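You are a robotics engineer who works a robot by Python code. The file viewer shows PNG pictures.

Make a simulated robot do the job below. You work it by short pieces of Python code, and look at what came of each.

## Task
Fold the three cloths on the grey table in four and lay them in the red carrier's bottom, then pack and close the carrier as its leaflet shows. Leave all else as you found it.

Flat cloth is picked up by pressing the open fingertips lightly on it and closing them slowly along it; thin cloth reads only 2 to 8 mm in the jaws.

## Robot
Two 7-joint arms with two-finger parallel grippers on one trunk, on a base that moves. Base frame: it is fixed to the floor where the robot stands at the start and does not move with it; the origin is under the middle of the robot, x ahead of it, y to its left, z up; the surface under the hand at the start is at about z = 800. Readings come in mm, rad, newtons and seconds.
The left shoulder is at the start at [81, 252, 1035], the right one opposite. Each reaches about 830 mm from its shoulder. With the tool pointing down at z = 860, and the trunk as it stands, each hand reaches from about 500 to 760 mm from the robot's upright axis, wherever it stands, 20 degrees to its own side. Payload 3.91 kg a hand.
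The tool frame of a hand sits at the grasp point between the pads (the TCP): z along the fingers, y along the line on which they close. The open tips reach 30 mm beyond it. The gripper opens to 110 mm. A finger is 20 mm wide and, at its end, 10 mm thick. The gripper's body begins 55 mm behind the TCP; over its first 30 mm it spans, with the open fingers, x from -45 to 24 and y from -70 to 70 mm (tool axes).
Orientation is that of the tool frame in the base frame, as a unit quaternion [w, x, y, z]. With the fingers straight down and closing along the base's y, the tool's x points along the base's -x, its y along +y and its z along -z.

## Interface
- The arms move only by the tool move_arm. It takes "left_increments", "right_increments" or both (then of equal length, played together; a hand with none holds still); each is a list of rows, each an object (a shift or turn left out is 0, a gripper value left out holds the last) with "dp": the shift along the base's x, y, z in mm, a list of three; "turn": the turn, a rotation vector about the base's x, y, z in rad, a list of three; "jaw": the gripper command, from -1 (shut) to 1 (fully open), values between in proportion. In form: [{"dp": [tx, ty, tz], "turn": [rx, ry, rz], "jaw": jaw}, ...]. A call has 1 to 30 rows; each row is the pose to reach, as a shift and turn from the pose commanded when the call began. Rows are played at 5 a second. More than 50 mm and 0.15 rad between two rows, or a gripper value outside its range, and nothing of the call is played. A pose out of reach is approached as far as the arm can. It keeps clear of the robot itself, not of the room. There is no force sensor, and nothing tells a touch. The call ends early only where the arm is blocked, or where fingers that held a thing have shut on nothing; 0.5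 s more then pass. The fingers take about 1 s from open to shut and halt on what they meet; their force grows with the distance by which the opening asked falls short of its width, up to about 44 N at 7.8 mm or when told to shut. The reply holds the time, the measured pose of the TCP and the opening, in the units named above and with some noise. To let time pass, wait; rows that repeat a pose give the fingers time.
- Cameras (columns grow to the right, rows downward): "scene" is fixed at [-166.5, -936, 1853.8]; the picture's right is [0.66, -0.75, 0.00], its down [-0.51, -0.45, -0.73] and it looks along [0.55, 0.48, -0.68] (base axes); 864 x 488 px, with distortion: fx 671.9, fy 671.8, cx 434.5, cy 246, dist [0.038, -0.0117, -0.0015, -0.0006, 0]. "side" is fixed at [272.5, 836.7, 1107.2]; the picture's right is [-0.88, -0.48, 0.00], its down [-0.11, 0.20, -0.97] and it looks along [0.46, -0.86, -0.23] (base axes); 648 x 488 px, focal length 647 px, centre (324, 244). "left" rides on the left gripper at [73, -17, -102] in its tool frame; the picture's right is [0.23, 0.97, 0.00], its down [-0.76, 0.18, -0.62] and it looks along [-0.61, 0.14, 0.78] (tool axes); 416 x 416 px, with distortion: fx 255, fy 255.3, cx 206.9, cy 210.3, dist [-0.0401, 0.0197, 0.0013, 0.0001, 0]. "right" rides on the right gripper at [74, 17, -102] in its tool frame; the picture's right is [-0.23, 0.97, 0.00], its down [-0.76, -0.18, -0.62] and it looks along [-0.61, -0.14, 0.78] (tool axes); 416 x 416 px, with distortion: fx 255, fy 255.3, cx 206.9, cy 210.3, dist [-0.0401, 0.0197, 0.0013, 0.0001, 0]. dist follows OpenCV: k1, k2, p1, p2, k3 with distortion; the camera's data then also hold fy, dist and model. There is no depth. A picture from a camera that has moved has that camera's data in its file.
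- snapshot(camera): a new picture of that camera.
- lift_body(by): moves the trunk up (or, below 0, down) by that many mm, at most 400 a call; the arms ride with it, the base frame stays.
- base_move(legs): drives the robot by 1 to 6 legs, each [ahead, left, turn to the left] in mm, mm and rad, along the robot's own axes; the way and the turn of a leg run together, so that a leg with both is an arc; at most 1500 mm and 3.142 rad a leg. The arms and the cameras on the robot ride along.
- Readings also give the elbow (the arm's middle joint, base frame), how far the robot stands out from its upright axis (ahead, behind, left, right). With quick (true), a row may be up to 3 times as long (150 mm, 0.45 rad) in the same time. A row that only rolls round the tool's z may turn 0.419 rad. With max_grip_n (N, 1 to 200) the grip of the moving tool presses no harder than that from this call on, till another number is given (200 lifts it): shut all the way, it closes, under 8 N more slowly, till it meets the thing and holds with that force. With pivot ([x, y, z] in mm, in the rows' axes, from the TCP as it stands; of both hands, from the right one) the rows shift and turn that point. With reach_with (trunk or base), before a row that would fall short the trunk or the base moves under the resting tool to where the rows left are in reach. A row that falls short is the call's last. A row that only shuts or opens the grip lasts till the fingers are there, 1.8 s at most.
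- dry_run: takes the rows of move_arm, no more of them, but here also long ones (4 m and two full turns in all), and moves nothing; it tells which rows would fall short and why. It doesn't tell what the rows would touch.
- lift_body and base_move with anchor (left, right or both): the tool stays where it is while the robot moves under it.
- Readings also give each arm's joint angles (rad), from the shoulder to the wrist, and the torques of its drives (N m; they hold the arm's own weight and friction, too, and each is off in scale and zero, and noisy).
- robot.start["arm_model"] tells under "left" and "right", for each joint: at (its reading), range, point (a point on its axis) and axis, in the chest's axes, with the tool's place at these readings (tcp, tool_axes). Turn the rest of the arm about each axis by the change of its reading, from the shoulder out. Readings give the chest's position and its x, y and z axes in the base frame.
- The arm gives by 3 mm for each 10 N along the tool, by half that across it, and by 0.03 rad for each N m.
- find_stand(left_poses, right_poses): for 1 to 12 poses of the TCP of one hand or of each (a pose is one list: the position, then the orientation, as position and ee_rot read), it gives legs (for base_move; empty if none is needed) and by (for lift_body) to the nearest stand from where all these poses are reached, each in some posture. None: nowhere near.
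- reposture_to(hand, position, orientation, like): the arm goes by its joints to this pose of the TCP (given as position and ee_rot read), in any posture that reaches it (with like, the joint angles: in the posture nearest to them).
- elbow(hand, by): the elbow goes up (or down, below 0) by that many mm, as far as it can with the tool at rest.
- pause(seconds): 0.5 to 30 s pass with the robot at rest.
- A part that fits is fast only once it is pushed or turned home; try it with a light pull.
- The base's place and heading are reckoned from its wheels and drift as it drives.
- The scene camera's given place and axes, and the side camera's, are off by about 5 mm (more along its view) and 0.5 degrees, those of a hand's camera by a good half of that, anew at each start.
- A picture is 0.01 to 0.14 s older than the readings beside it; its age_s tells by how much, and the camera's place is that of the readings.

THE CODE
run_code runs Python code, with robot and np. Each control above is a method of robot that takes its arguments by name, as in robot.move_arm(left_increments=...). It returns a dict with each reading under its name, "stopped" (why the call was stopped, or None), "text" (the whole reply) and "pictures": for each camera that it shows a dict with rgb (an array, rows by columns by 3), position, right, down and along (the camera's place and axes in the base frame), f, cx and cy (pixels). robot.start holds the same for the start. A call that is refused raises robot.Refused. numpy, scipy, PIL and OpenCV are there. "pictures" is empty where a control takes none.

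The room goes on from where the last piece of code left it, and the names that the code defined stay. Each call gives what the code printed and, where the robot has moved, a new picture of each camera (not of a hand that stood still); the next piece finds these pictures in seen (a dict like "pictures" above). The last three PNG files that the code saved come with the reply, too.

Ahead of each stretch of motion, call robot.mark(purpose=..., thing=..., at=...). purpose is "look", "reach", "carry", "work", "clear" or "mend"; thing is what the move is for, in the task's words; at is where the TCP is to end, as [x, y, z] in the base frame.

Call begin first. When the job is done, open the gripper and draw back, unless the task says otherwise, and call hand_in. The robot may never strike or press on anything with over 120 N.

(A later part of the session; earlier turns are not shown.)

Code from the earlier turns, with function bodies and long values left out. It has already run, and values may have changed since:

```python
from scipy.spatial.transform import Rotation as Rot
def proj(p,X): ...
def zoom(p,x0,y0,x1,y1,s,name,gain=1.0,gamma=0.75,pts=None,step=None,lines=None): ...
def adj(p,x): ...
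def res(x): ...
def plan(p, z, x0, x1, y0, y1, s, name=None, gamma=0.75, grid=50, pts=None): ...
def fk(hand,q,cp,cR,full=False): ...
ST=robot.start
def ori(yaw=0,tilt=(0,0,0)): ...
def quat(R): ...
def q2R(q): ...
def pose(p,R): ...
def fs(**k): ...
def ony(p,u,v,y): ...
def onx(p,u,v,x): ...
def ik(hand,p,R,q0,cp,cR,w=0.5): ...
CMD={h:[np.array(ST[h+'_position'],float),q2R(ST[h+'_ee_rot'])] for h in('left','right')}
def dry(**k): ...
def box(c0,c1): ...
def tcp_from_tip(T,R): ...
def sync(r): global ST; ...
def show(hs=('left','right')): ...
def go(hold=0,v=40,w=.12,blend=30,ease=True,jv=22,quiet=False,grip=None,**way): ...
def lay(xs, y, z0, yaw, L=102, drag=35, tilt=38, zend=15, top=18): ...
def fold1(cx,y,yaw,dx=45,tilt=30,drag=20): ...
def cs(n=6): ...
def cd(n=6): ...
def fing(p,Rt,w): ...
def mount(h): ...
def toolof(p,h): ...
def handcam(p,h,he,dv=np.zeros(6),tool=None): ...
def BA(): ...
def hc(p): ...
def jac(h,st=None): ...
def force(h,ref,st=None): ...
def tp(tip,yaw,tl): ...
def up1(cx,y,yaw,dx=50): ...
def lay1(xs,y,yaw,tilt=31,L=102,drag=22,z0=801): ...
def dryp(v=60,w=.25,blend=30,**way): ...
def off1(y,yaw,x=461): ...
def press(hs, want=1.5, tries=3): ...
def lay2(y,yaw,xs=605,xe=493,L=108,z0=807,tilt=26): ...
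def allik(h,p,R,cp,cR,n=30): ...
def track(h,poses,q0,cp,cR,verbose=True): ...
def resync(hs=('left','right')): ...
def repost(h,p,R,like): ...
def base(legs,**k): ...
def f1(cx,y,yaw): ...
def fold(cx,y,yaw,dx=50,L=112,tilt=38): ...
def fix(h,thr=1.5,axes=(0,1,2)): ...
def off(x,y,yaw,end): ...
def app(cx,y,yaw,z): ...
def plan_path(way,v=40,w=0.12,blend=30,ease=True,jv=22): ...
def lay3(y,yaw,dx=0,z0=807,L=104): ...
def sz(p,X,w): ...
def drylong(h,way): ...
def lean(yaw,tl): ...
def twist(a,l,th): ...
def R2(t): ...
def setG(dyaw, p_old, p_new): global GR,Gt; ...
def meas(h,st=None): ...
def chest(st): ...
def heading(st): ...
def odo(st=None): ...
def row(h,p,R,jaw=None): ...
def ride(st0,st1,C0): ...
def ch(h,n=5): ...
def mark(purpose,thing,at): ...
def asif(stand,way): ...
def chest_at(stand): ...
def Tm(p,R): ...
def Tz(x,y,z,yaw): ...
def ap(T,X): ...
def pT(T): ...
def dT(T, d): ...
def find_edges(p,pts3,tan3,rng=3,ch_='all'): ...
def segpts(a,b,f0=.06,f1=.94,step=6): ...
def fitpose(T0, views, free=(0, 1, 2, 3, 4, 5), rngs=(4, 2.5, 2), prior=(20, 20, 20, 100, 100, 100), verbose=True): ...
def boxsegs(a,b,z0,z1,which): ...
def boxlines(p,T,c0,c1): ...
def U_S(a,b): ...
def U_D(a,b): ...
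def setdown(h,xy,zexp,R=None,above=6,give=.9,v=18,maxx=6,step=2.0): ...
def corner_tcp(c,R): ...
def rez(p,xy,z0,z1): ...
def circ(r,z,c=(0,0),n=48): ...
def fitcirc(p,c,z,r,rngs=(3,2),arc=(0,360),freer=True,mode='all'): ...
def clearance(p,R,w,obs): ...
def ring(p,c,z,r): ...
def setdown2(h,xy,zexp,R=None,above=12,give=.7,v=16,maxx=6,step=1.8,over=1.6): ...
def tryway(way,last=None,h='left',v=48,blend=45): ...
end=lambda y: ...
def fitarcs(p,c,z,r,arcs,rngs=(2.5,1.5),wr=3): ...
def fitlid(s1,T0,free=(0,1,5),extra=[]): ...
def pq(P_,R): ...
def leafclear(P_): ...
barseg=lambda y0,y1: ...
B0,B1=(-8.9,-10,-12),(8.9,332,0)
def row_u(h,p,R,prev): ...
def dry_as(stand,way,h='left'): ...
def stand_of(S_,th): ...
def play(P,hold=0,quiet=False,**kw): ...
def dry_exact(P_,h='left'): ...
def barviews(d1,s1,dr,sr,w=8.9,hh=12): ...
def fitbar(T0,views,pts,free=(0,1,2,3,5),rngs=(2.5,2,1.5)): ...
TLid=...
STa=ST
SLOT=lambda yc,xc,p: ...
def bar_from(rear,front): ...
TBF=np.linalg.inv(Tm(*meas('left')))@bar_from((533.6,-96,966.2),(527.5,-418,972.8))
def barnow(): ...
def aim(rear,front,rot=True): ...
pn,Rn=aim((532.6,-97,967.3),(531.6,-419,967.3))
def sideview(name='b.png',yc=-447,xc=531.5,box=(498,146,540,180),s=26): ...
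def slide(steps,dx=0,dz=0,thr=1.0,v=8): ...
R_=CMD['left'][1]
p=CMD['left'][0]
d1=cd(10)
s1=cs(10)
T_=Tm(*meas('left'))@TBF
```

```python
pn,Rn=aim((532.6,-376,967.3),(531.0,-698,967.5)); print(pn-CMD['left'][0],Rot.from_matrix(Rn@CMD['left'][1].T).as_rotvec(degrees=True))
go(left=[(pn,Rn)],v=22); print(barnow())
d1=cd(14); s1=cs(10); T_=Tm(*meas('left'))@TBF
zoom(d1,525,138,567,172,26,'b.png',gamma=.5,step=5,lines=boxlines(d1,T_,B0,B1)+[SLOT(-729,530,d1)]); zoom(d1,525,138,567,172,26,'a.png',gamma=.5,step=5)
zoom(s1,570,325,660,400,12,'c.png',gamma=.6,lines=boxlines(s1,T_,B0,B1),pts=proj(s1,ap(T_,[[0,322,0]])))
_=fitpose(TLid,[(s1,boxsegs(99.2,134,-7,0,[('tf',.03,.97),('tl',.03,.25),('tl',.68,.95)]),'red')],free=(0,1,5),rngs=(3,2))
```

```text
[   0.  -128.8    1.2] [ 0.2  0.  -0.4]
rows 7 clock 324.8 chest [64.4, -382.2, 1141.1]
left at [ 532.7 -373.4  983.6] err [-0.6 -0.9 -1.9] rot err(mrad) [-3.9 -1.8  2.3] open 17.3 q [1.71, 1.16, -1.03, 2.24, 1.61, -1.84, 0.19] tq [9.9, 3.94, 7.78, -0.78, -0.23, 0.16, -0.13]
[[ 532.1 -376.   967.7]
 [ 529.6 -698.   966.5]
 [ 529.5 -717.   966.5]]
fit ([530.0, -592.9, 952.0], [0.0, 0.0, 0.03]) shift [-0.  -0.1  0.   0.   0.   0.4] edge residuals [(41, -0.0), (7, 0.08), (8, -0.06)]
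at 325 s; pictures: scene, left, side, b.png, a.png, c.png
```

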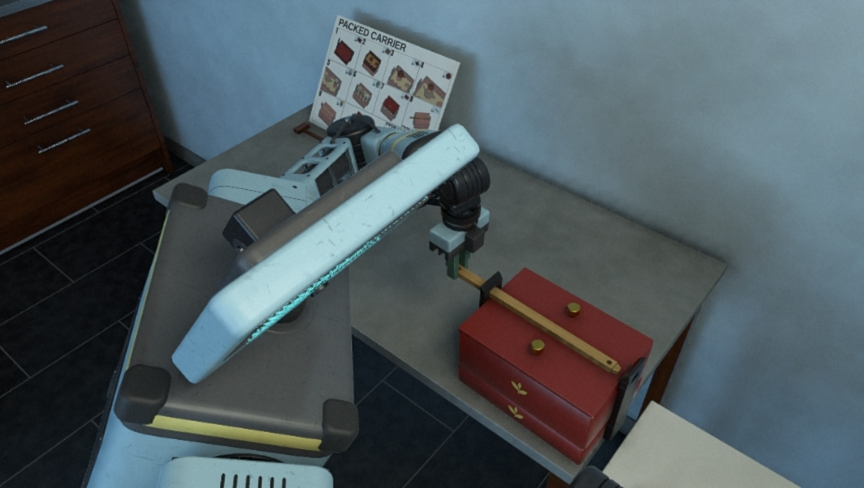

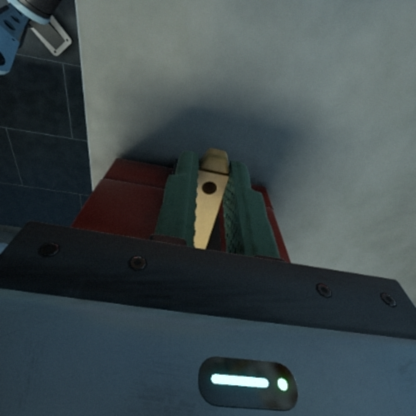

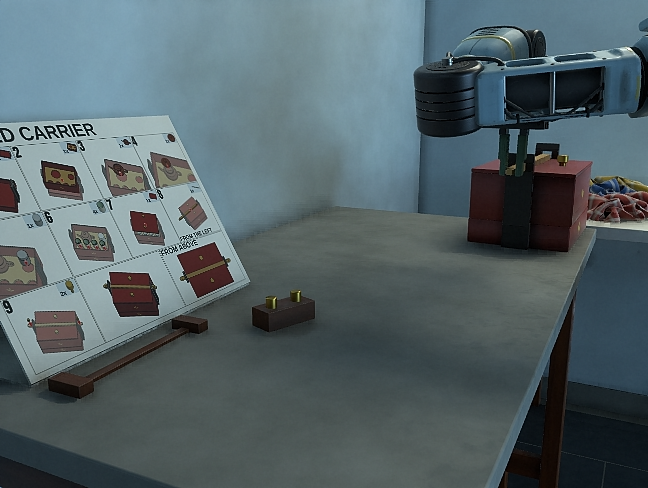

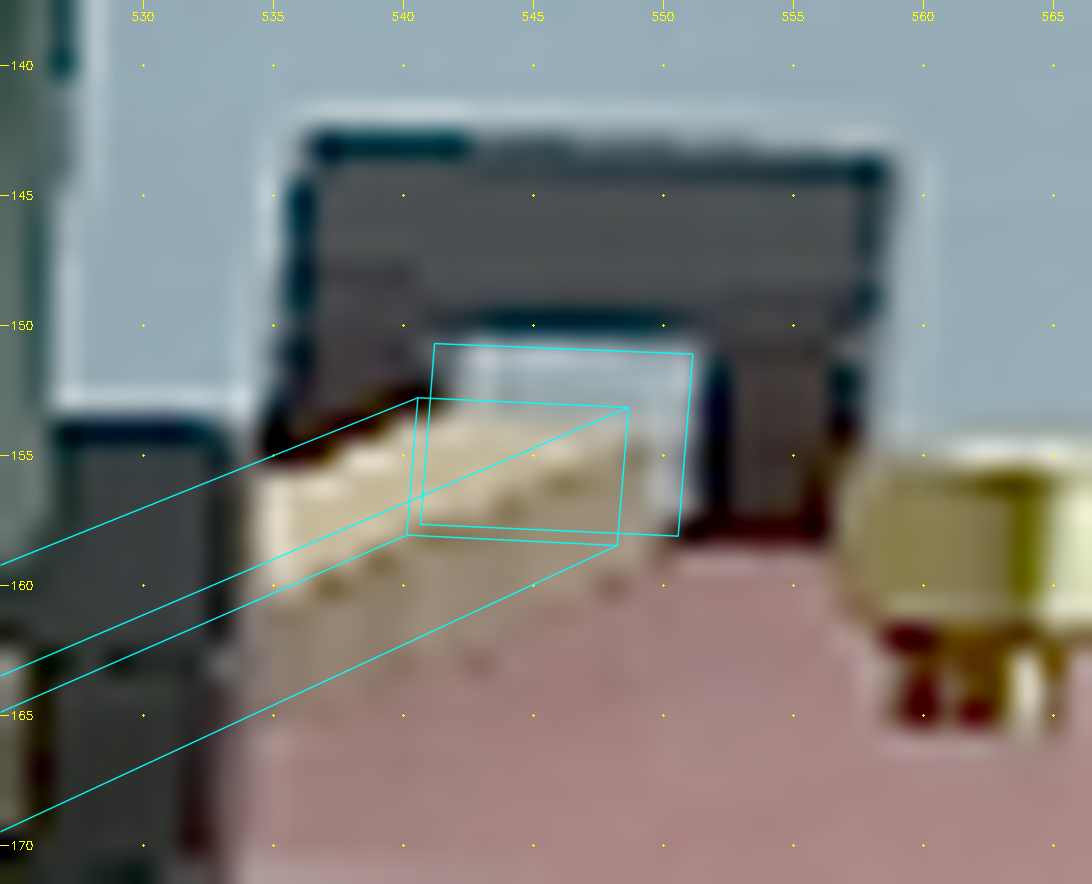

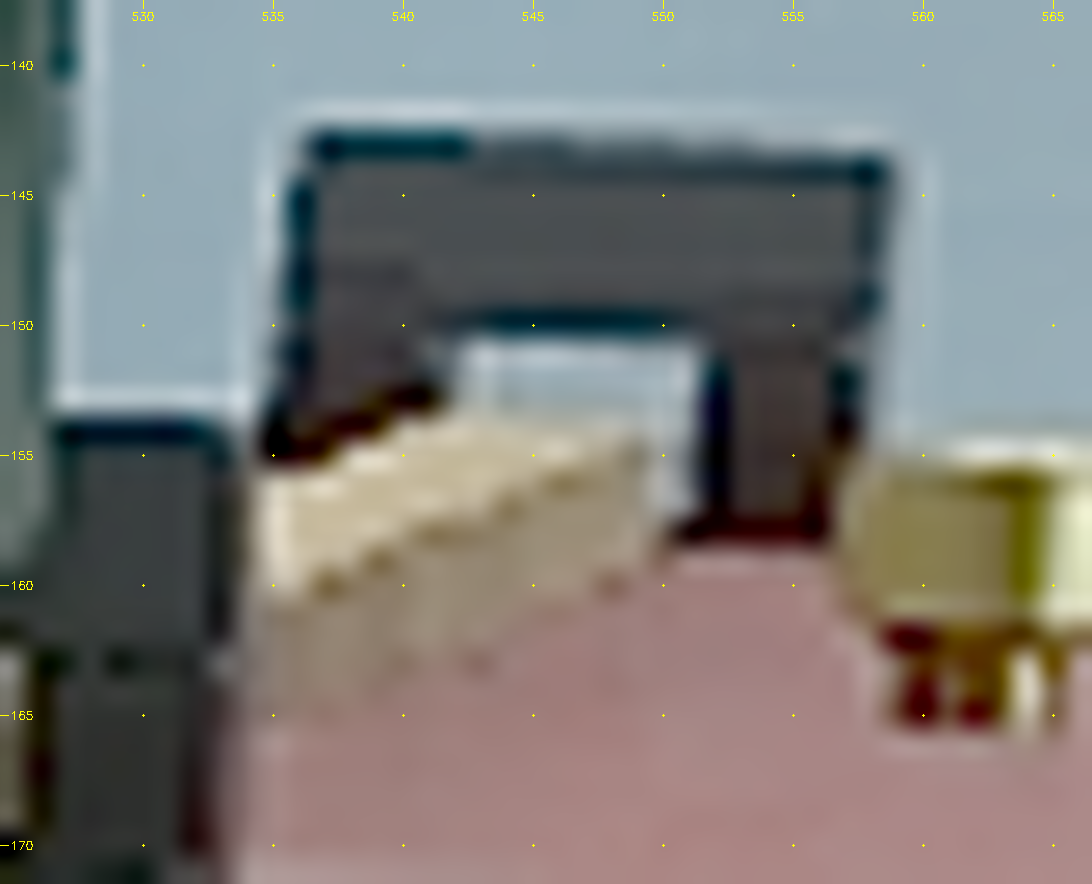

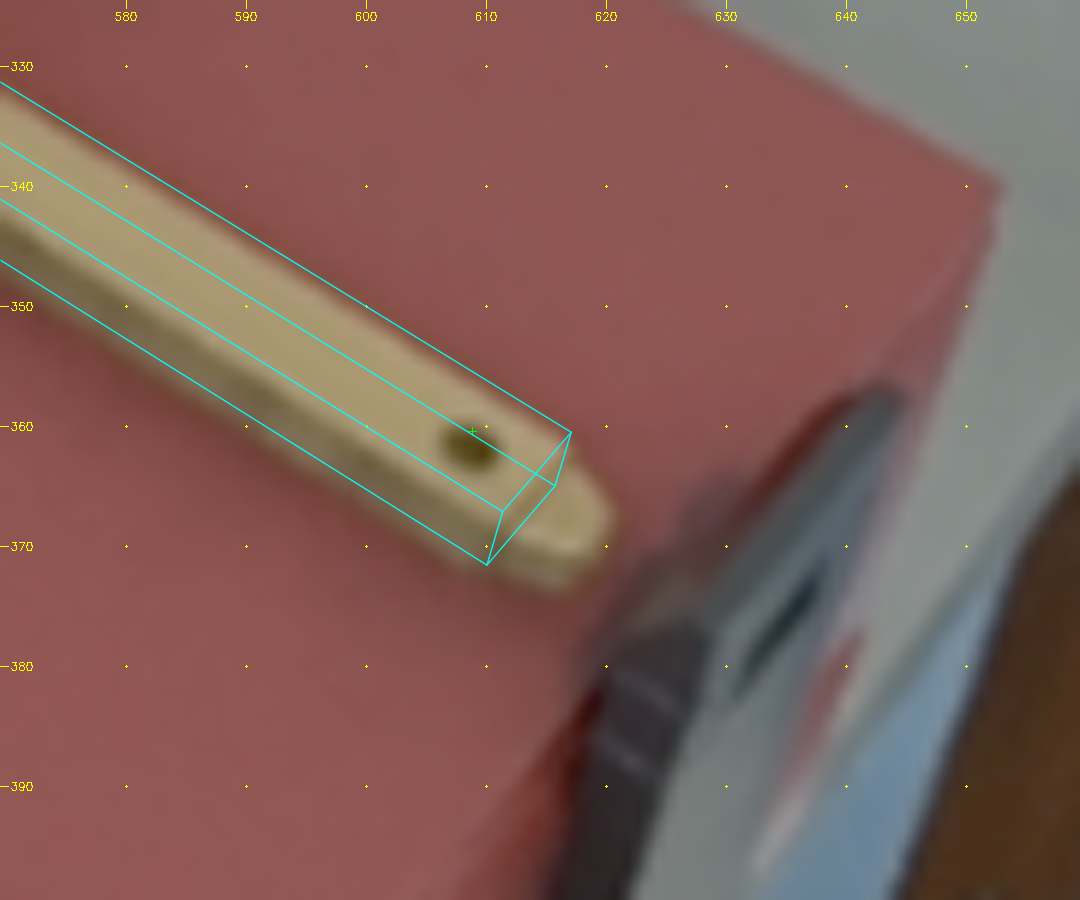

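```python
pn,Rn=aim((532.3,-380,968.2),(530.8,-702,969.0)); print(pn-CMD['left'][0],Rot.from_matrix(Rn@CMD['left'][1].T).as_rotvec(degrees=True))
go(left=[(pn,Rn)],v=3,w=.006); b=barnow(); print(b)
d1=cd(14); T_=Tm(*meas('left'))@TBF
zoom(d1,525,138,567,172,26,'b.png',gamma=.5,step=5,lines=boxlines(d1,T_,B0,B1)+[SLOT(-729,530,d1)]); zoom(d1,525,138,567,172,26,'a.png',gamma=.5,step=5)
```

```text
[ 0.2 -3.9  0.5] [-0.4  0.2  0.2]
rows 2 clock 325.7 chest [64.4, -382.2, 1141.1]
left at [ 533.7 -376.4  984.1] err [ 0.2 -0.1 -1.9] rot err(mrad) [-0.8  3.2 -0.6] open 17.3 q [1.71, 1.15, -1.03, 2.23, 1.61, -1.84, 0.19] tq [9.92, 3.18, 7.87, -0.45, -0.23, 0.15, -0.07]
[[ 533.  -379.1  968.2]
 [ 530.6 -701.1  968.1]
 [ 530.4 -720.1  968. ]]
at 326 s; pictures: scene, left, side, b.png, a.png
```

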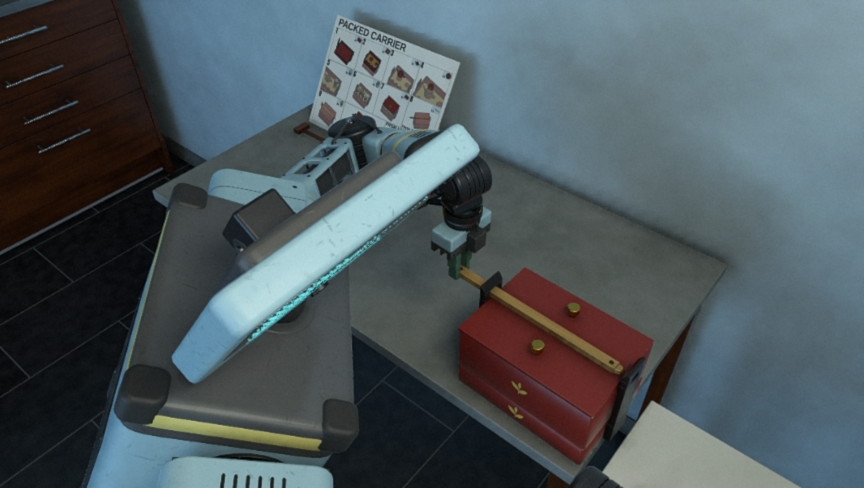

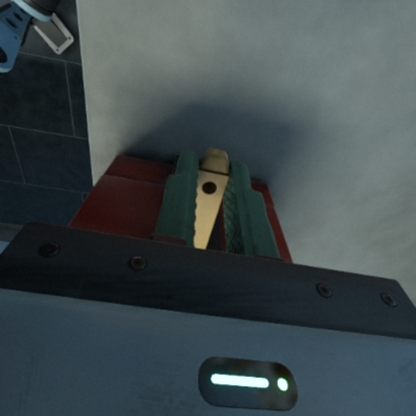

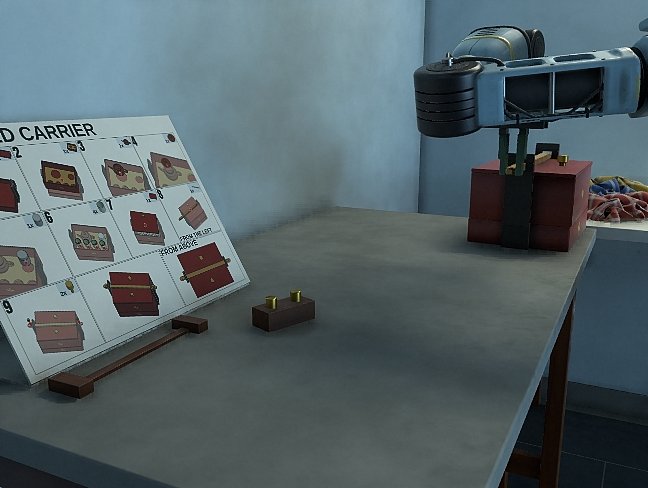

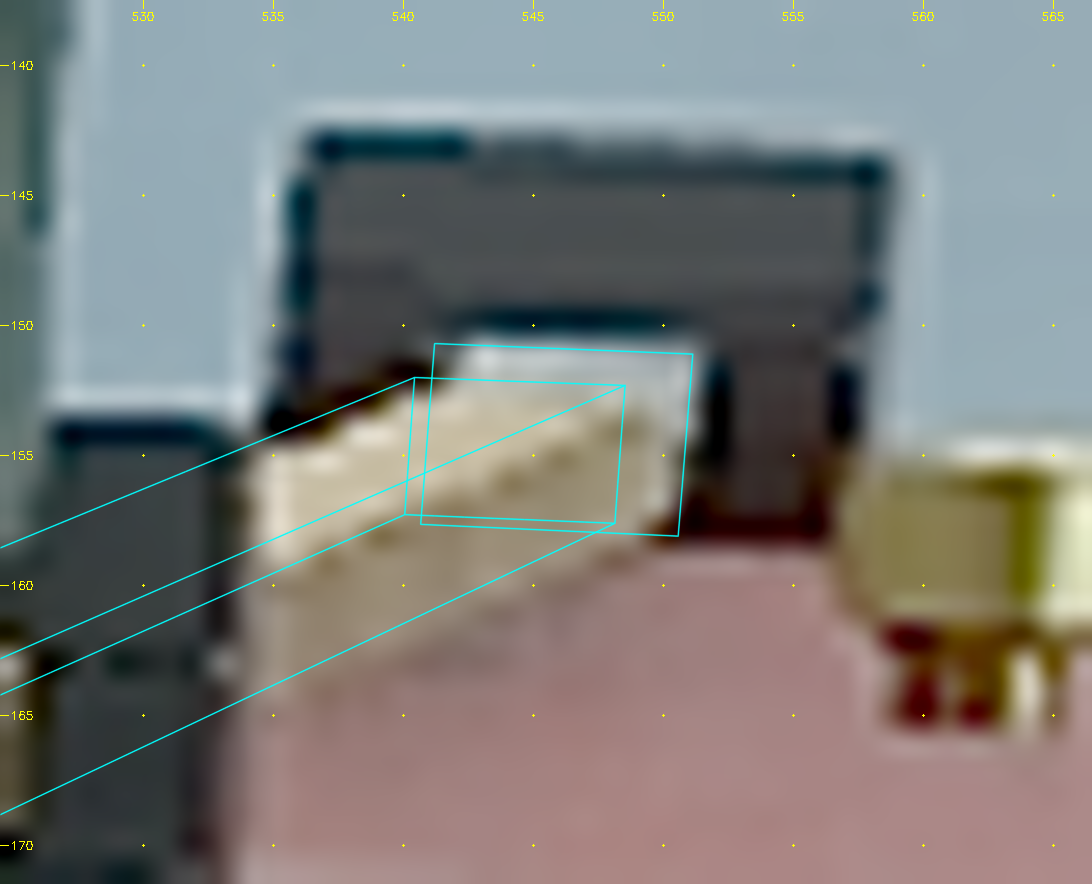

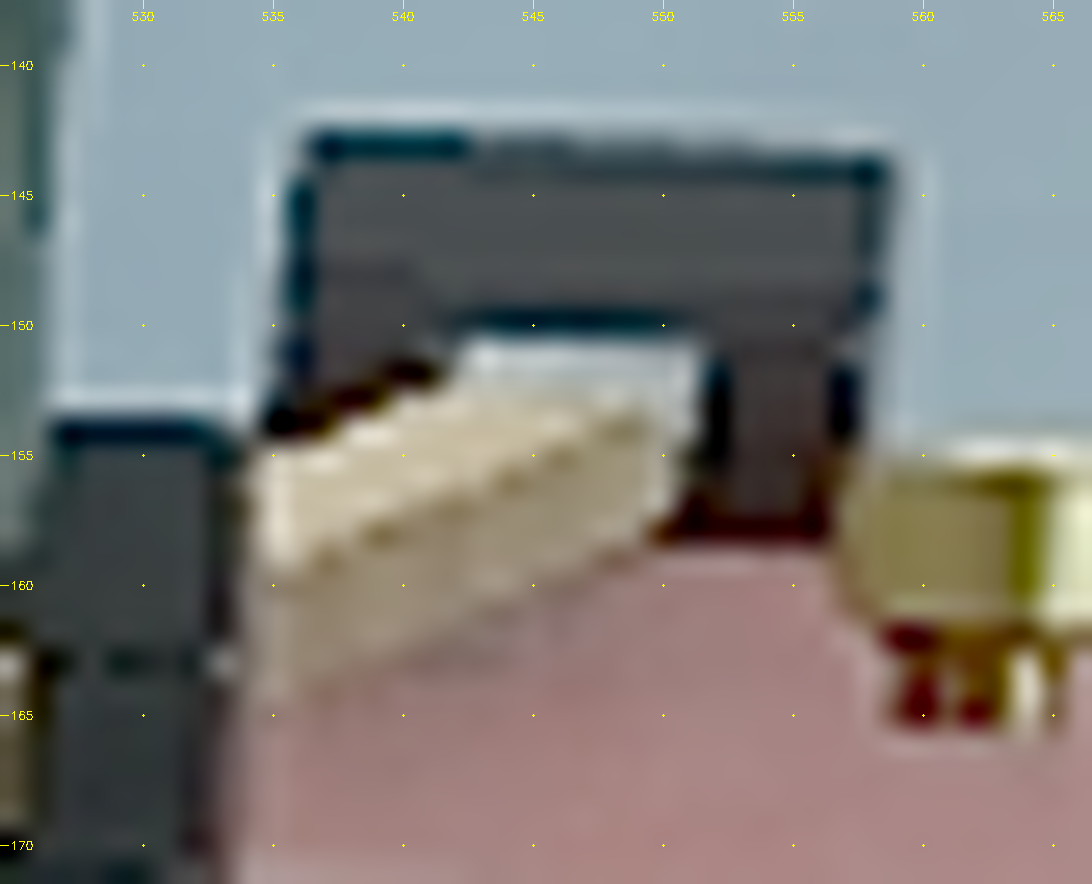

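```python
STa=ST
ok=slide([5],dz=1.0,dx=.6) and slide([5,4,6,8])
if ok: ok=slide([22],v=11)
d1=cd(10); s1=cs(10); T_=Tm(*meas('left'))@TBF; L=hc(ch('left',4))
zoom(s1,460,250,680,420,5.2,'c.png',gamma=.6,pts=proj(s1,ap(T_,[[0,322,0]])))
zoom(L,100,100,330,280,4.5,'a.png',gamma=.55)
_=fitpose(TLid,[(s1,boxsegs(99.2,134,-7,0,[('tf',.03,.97),('tl',.03,.2),('tl',.8,.95)]),'red')],free=(0,1,5),rngs=(3,2)); print(barnow())
```

```text
tip [ 530.8 -726.   969. ] err [-0.1 -1.  -1.9] F [-0.5  0.1 -0.9]
tip [ 530.5 -730.7  968.9] err [-0.3 -0.7 -2. ] F [-1.4  1.7 -0.8]
tip [ 530.7 -734.6  968.9] err [-0.1 -0.6 -2.5] F [-0.8  1.8 -1.8]
tip [ 532.2 -740.5  969. ] err [-0.1 -0.5 -1.9] F [ 0.5  1.2 -1.4]
tip [ 531.9 -745.5  968.4] err [ 0.6  2.5 -2.1] F [-0.3  9.6 -1.4]
resistance
fit ([529.7, -597.9, 952.0], [0.0, 0.0, 0.22]) shift [-0.3 -5.1  0.   0.   0.   3.7] edge residuals [(41, -0.0), (5, 0.08), (4, -0.11)]
[[ 534.  -404.5  969. ]
 [ 532.  -726.5  968.4]
 [ 531.9 -745.5  968.4]]
at 329 s; pictures: scene, left, side, c.png, a.png
```

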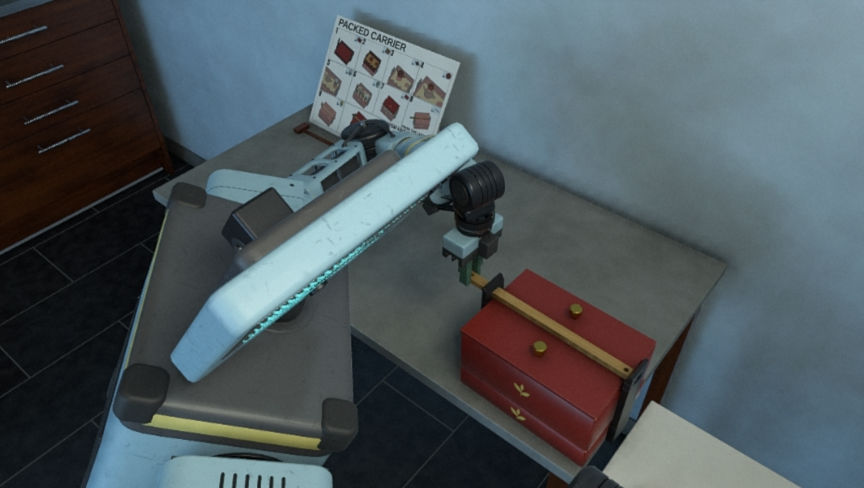

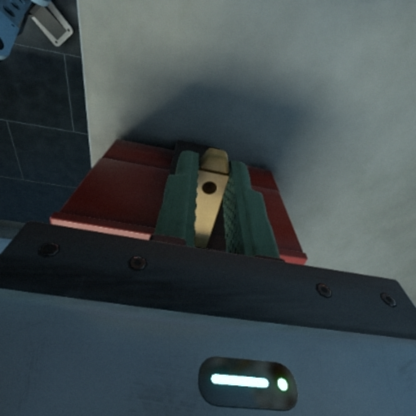

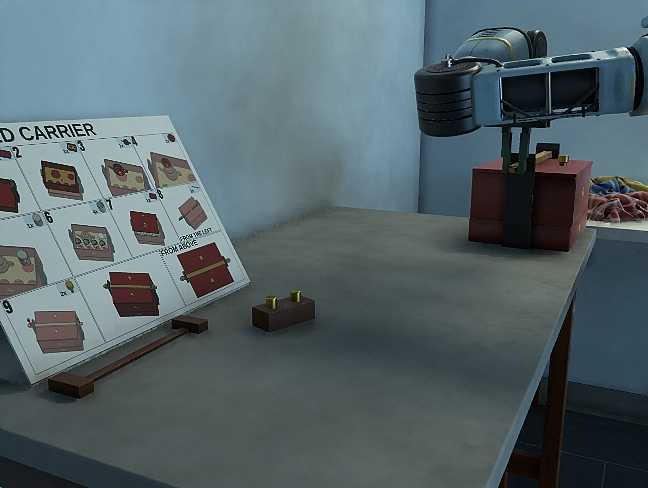

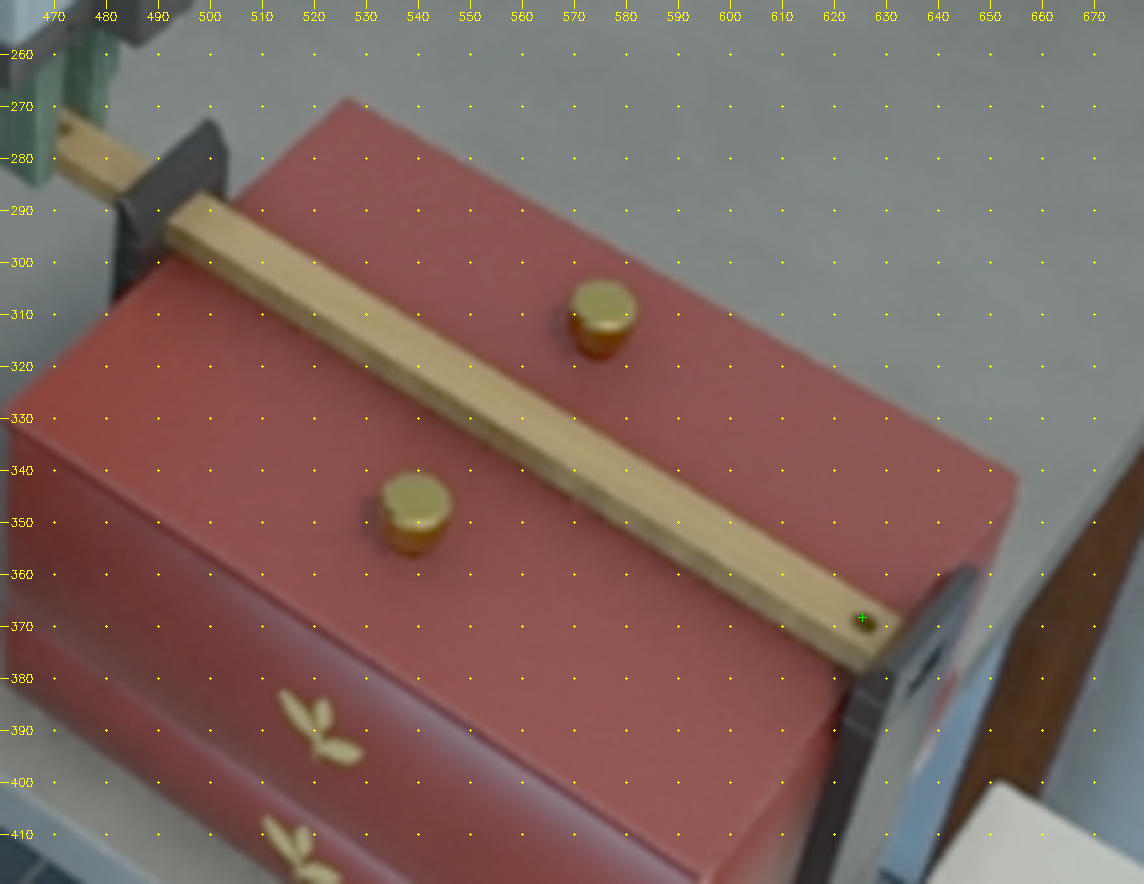

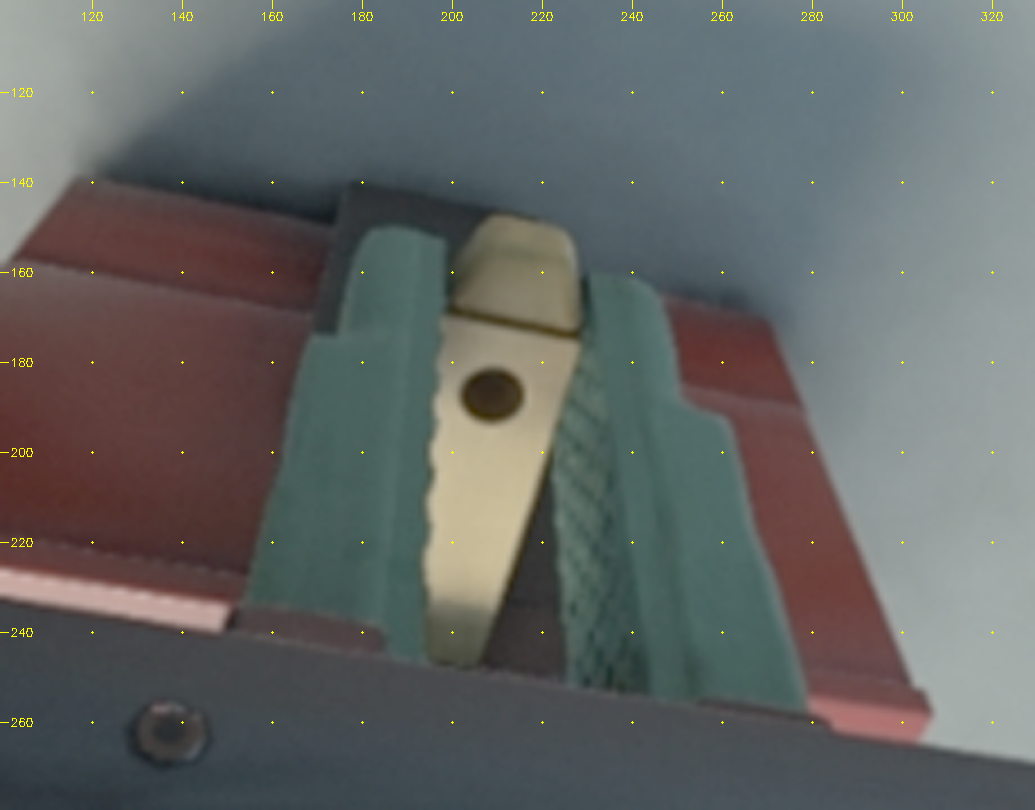

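```python
d1=cd(20); s1=cs(16)
zoom(d1,525,138,567,172,26,'b.png',gamma=.5,step=5,lines=boxlines(d1,T_,B0,B1)+[SLOT(-734,530,d1)]); zoom(d1,525,138,567,172,26,'a.png',gamma=.5,step=5)
zoom(s1,605,352,655,398,20,'c.png',gamma=.5,step=5,lines=boxlines(s1,T_,B0,B1)+[SLOT(-734,530,s1),SLOT(-747,530,s1)])
show(['left']); print(force('left',STa))
```

```text
left at [ 534.7 -401.8  984.9] err [ 0.6  2.5 -2.1] rot err(mrad) [0.6 4.7 0.8] open 17.3 q [1.75, 1.07, -1.08, 2.17, 1.59, -1.85, 0.22] tq [12.21, -0.1, 8.21, -1.19, -0.43, 1.23, -0.1]
(array([-0.3,  9.6, -1.4]), -4.2)
at 329 s; pictures: b.png, a.png, c.png
```

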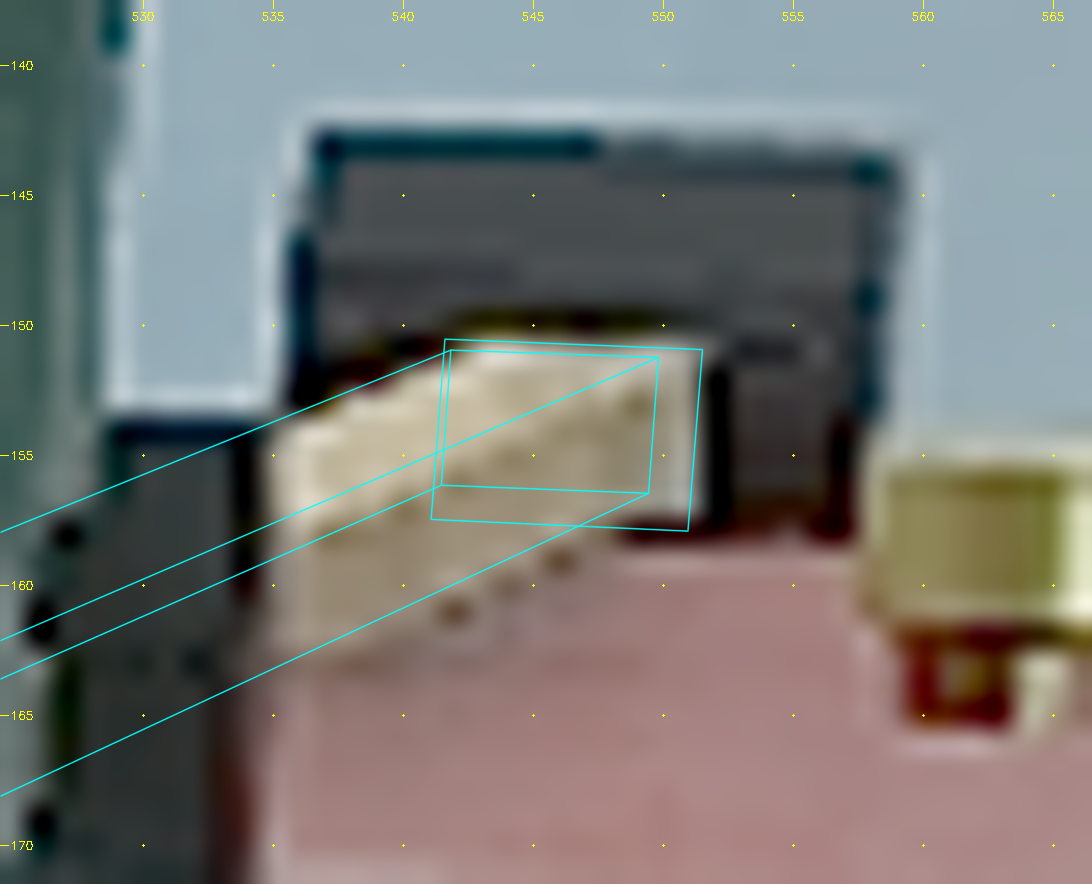

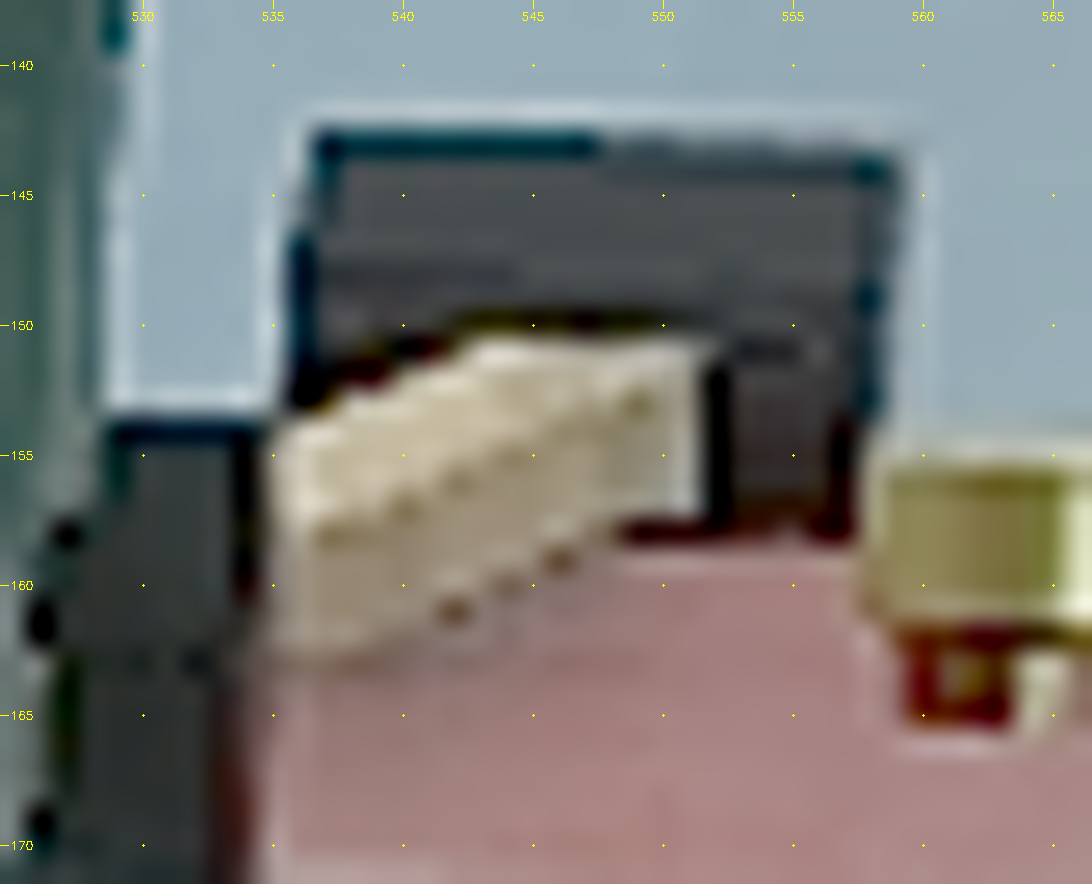

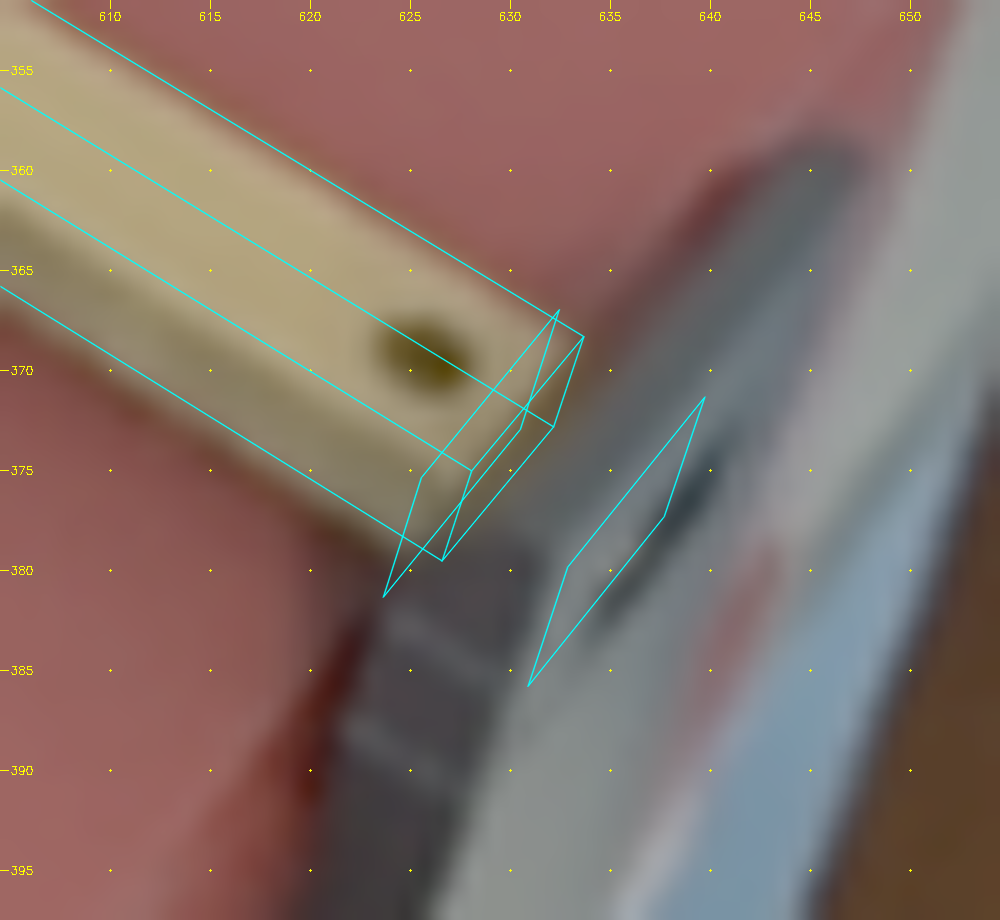

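```python
mark('mend','bar',(532,-436,984))
p=CMD['left'][0].copy()
Rn=Rot.from_rotvec(np.radians([-.1,0,-.05])).as_matrix()@CMD['left'][1]
go(left=[(p+[-.3,5.5,0],None,None,6),(p+[-1.5,5.5,0.1],Rn,None,2)],blend=0,quiet=True); print(barnow()); show(['left'])
d1=cd(16); T_=Tm(*meas('left'))@TBF
zoom(d1,525,138,567,172,26,'b.png',gamma=.5,step=5,lines=boxlines(d1,T_,B0,B1)+[SLOT(-734,530,d1)]); zoom(d1,525,138,567,172,26,'a.png',gamma=.5,step=5)
```

```text
[[ 532.2 -402.5  969.5]
 [ 531.2 -724.5  969.3]
 [ 531.1 -743.5  969.3]]
left at [ 532.9 -399.8  985.4] err [ 0.3 -0.9 -1.7] rot err(mrad) [1.  3.2 4.5] open 17.3 q [1.75, 1.07, -1.08, 2.18, 1.6, -1.85, 0.22] tq [11.35, 2.25, 7.87, -0.4, -0.04, 0.18, -0.24]
at 330 s; pictures: scene, side, b.png, a.png
```

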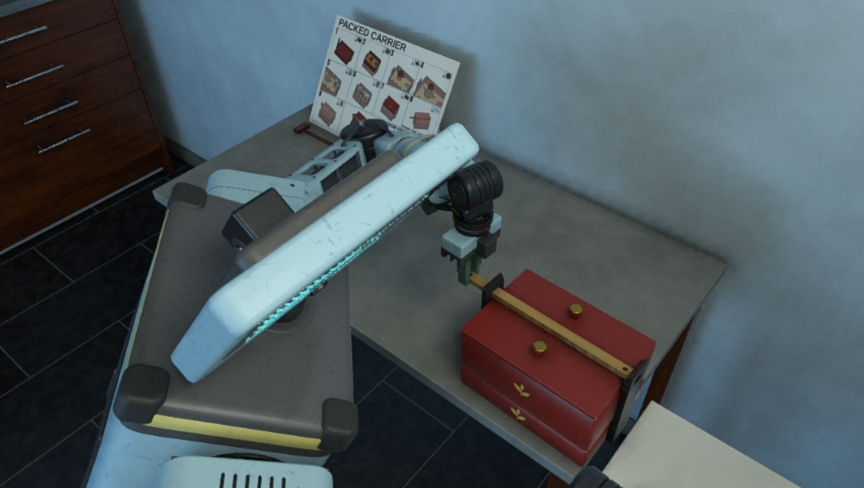

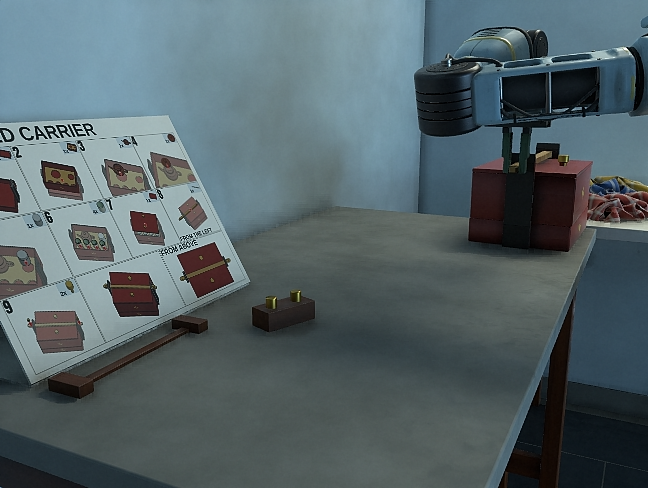

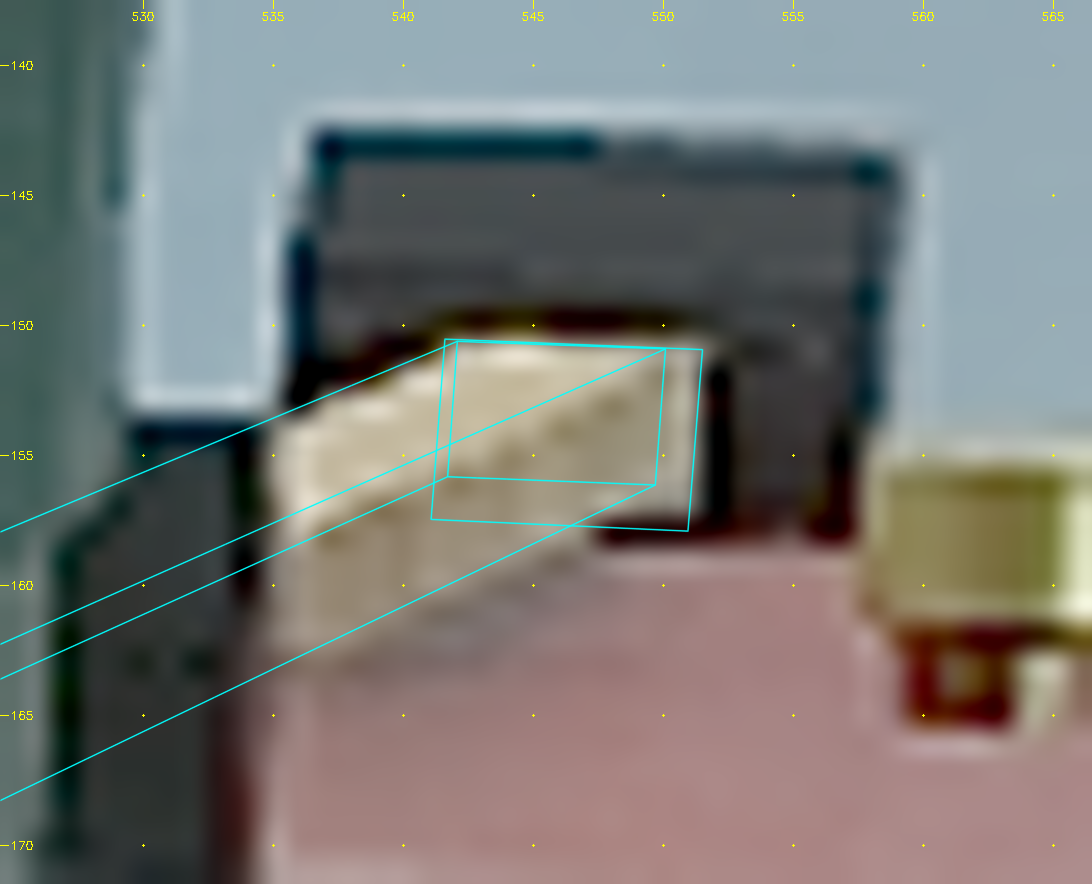

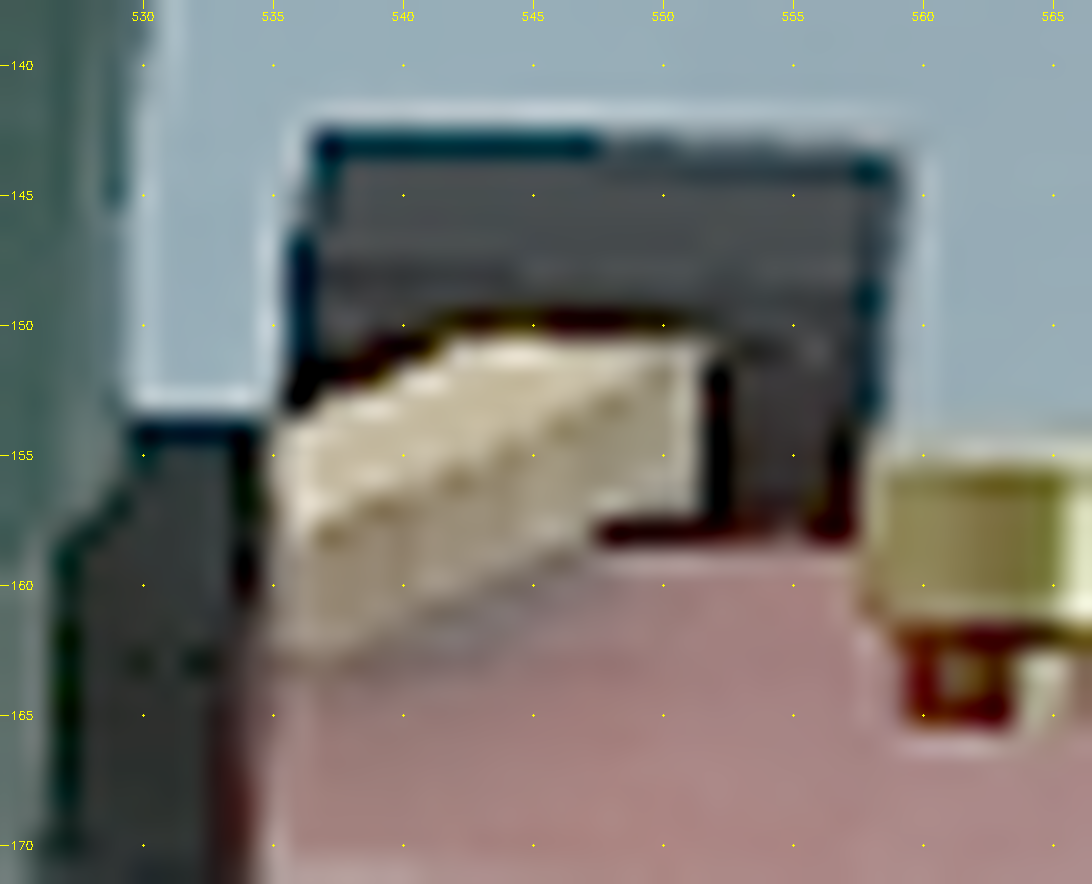

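```python
STa=ST
mark('work','bar',(532,-436,984))
ok=slide([1.5],dz=-.6,dx=-.7) and slide([3,3,5],thr=.6)
d1=cd(14); T_=Tm(*meas('left'))@TBF
zoom(d1,525,138,567,172,26,'a.png',gamma=.5,step=5); s1=cs(10); zoom(s1,605,352,665,402,18,'c.png',gamma=.5,step=5)
```

```text
tip [ 531.  -744.4  969.5] err [-0.1 -0.3 -1.9] F [ 0.8  0.6 -0.2]
tip [ 531.1 -748.   967.9] err [ 0.  -0.9 -2.5] F [ 0.2  0.6 -0.5]
tip [ 530.4 -750.8  969.5] err [-0.2 -0.7 -1.8] F [ 0.2 -0.3  0.8]
tip [ 530.4 -755.4  969.2] err [-0.2 -0.3 -2.2] F [ 1.5  0.3 -1.3]
at 332 s; pictures: scene, left, side, a.png, c.png
```

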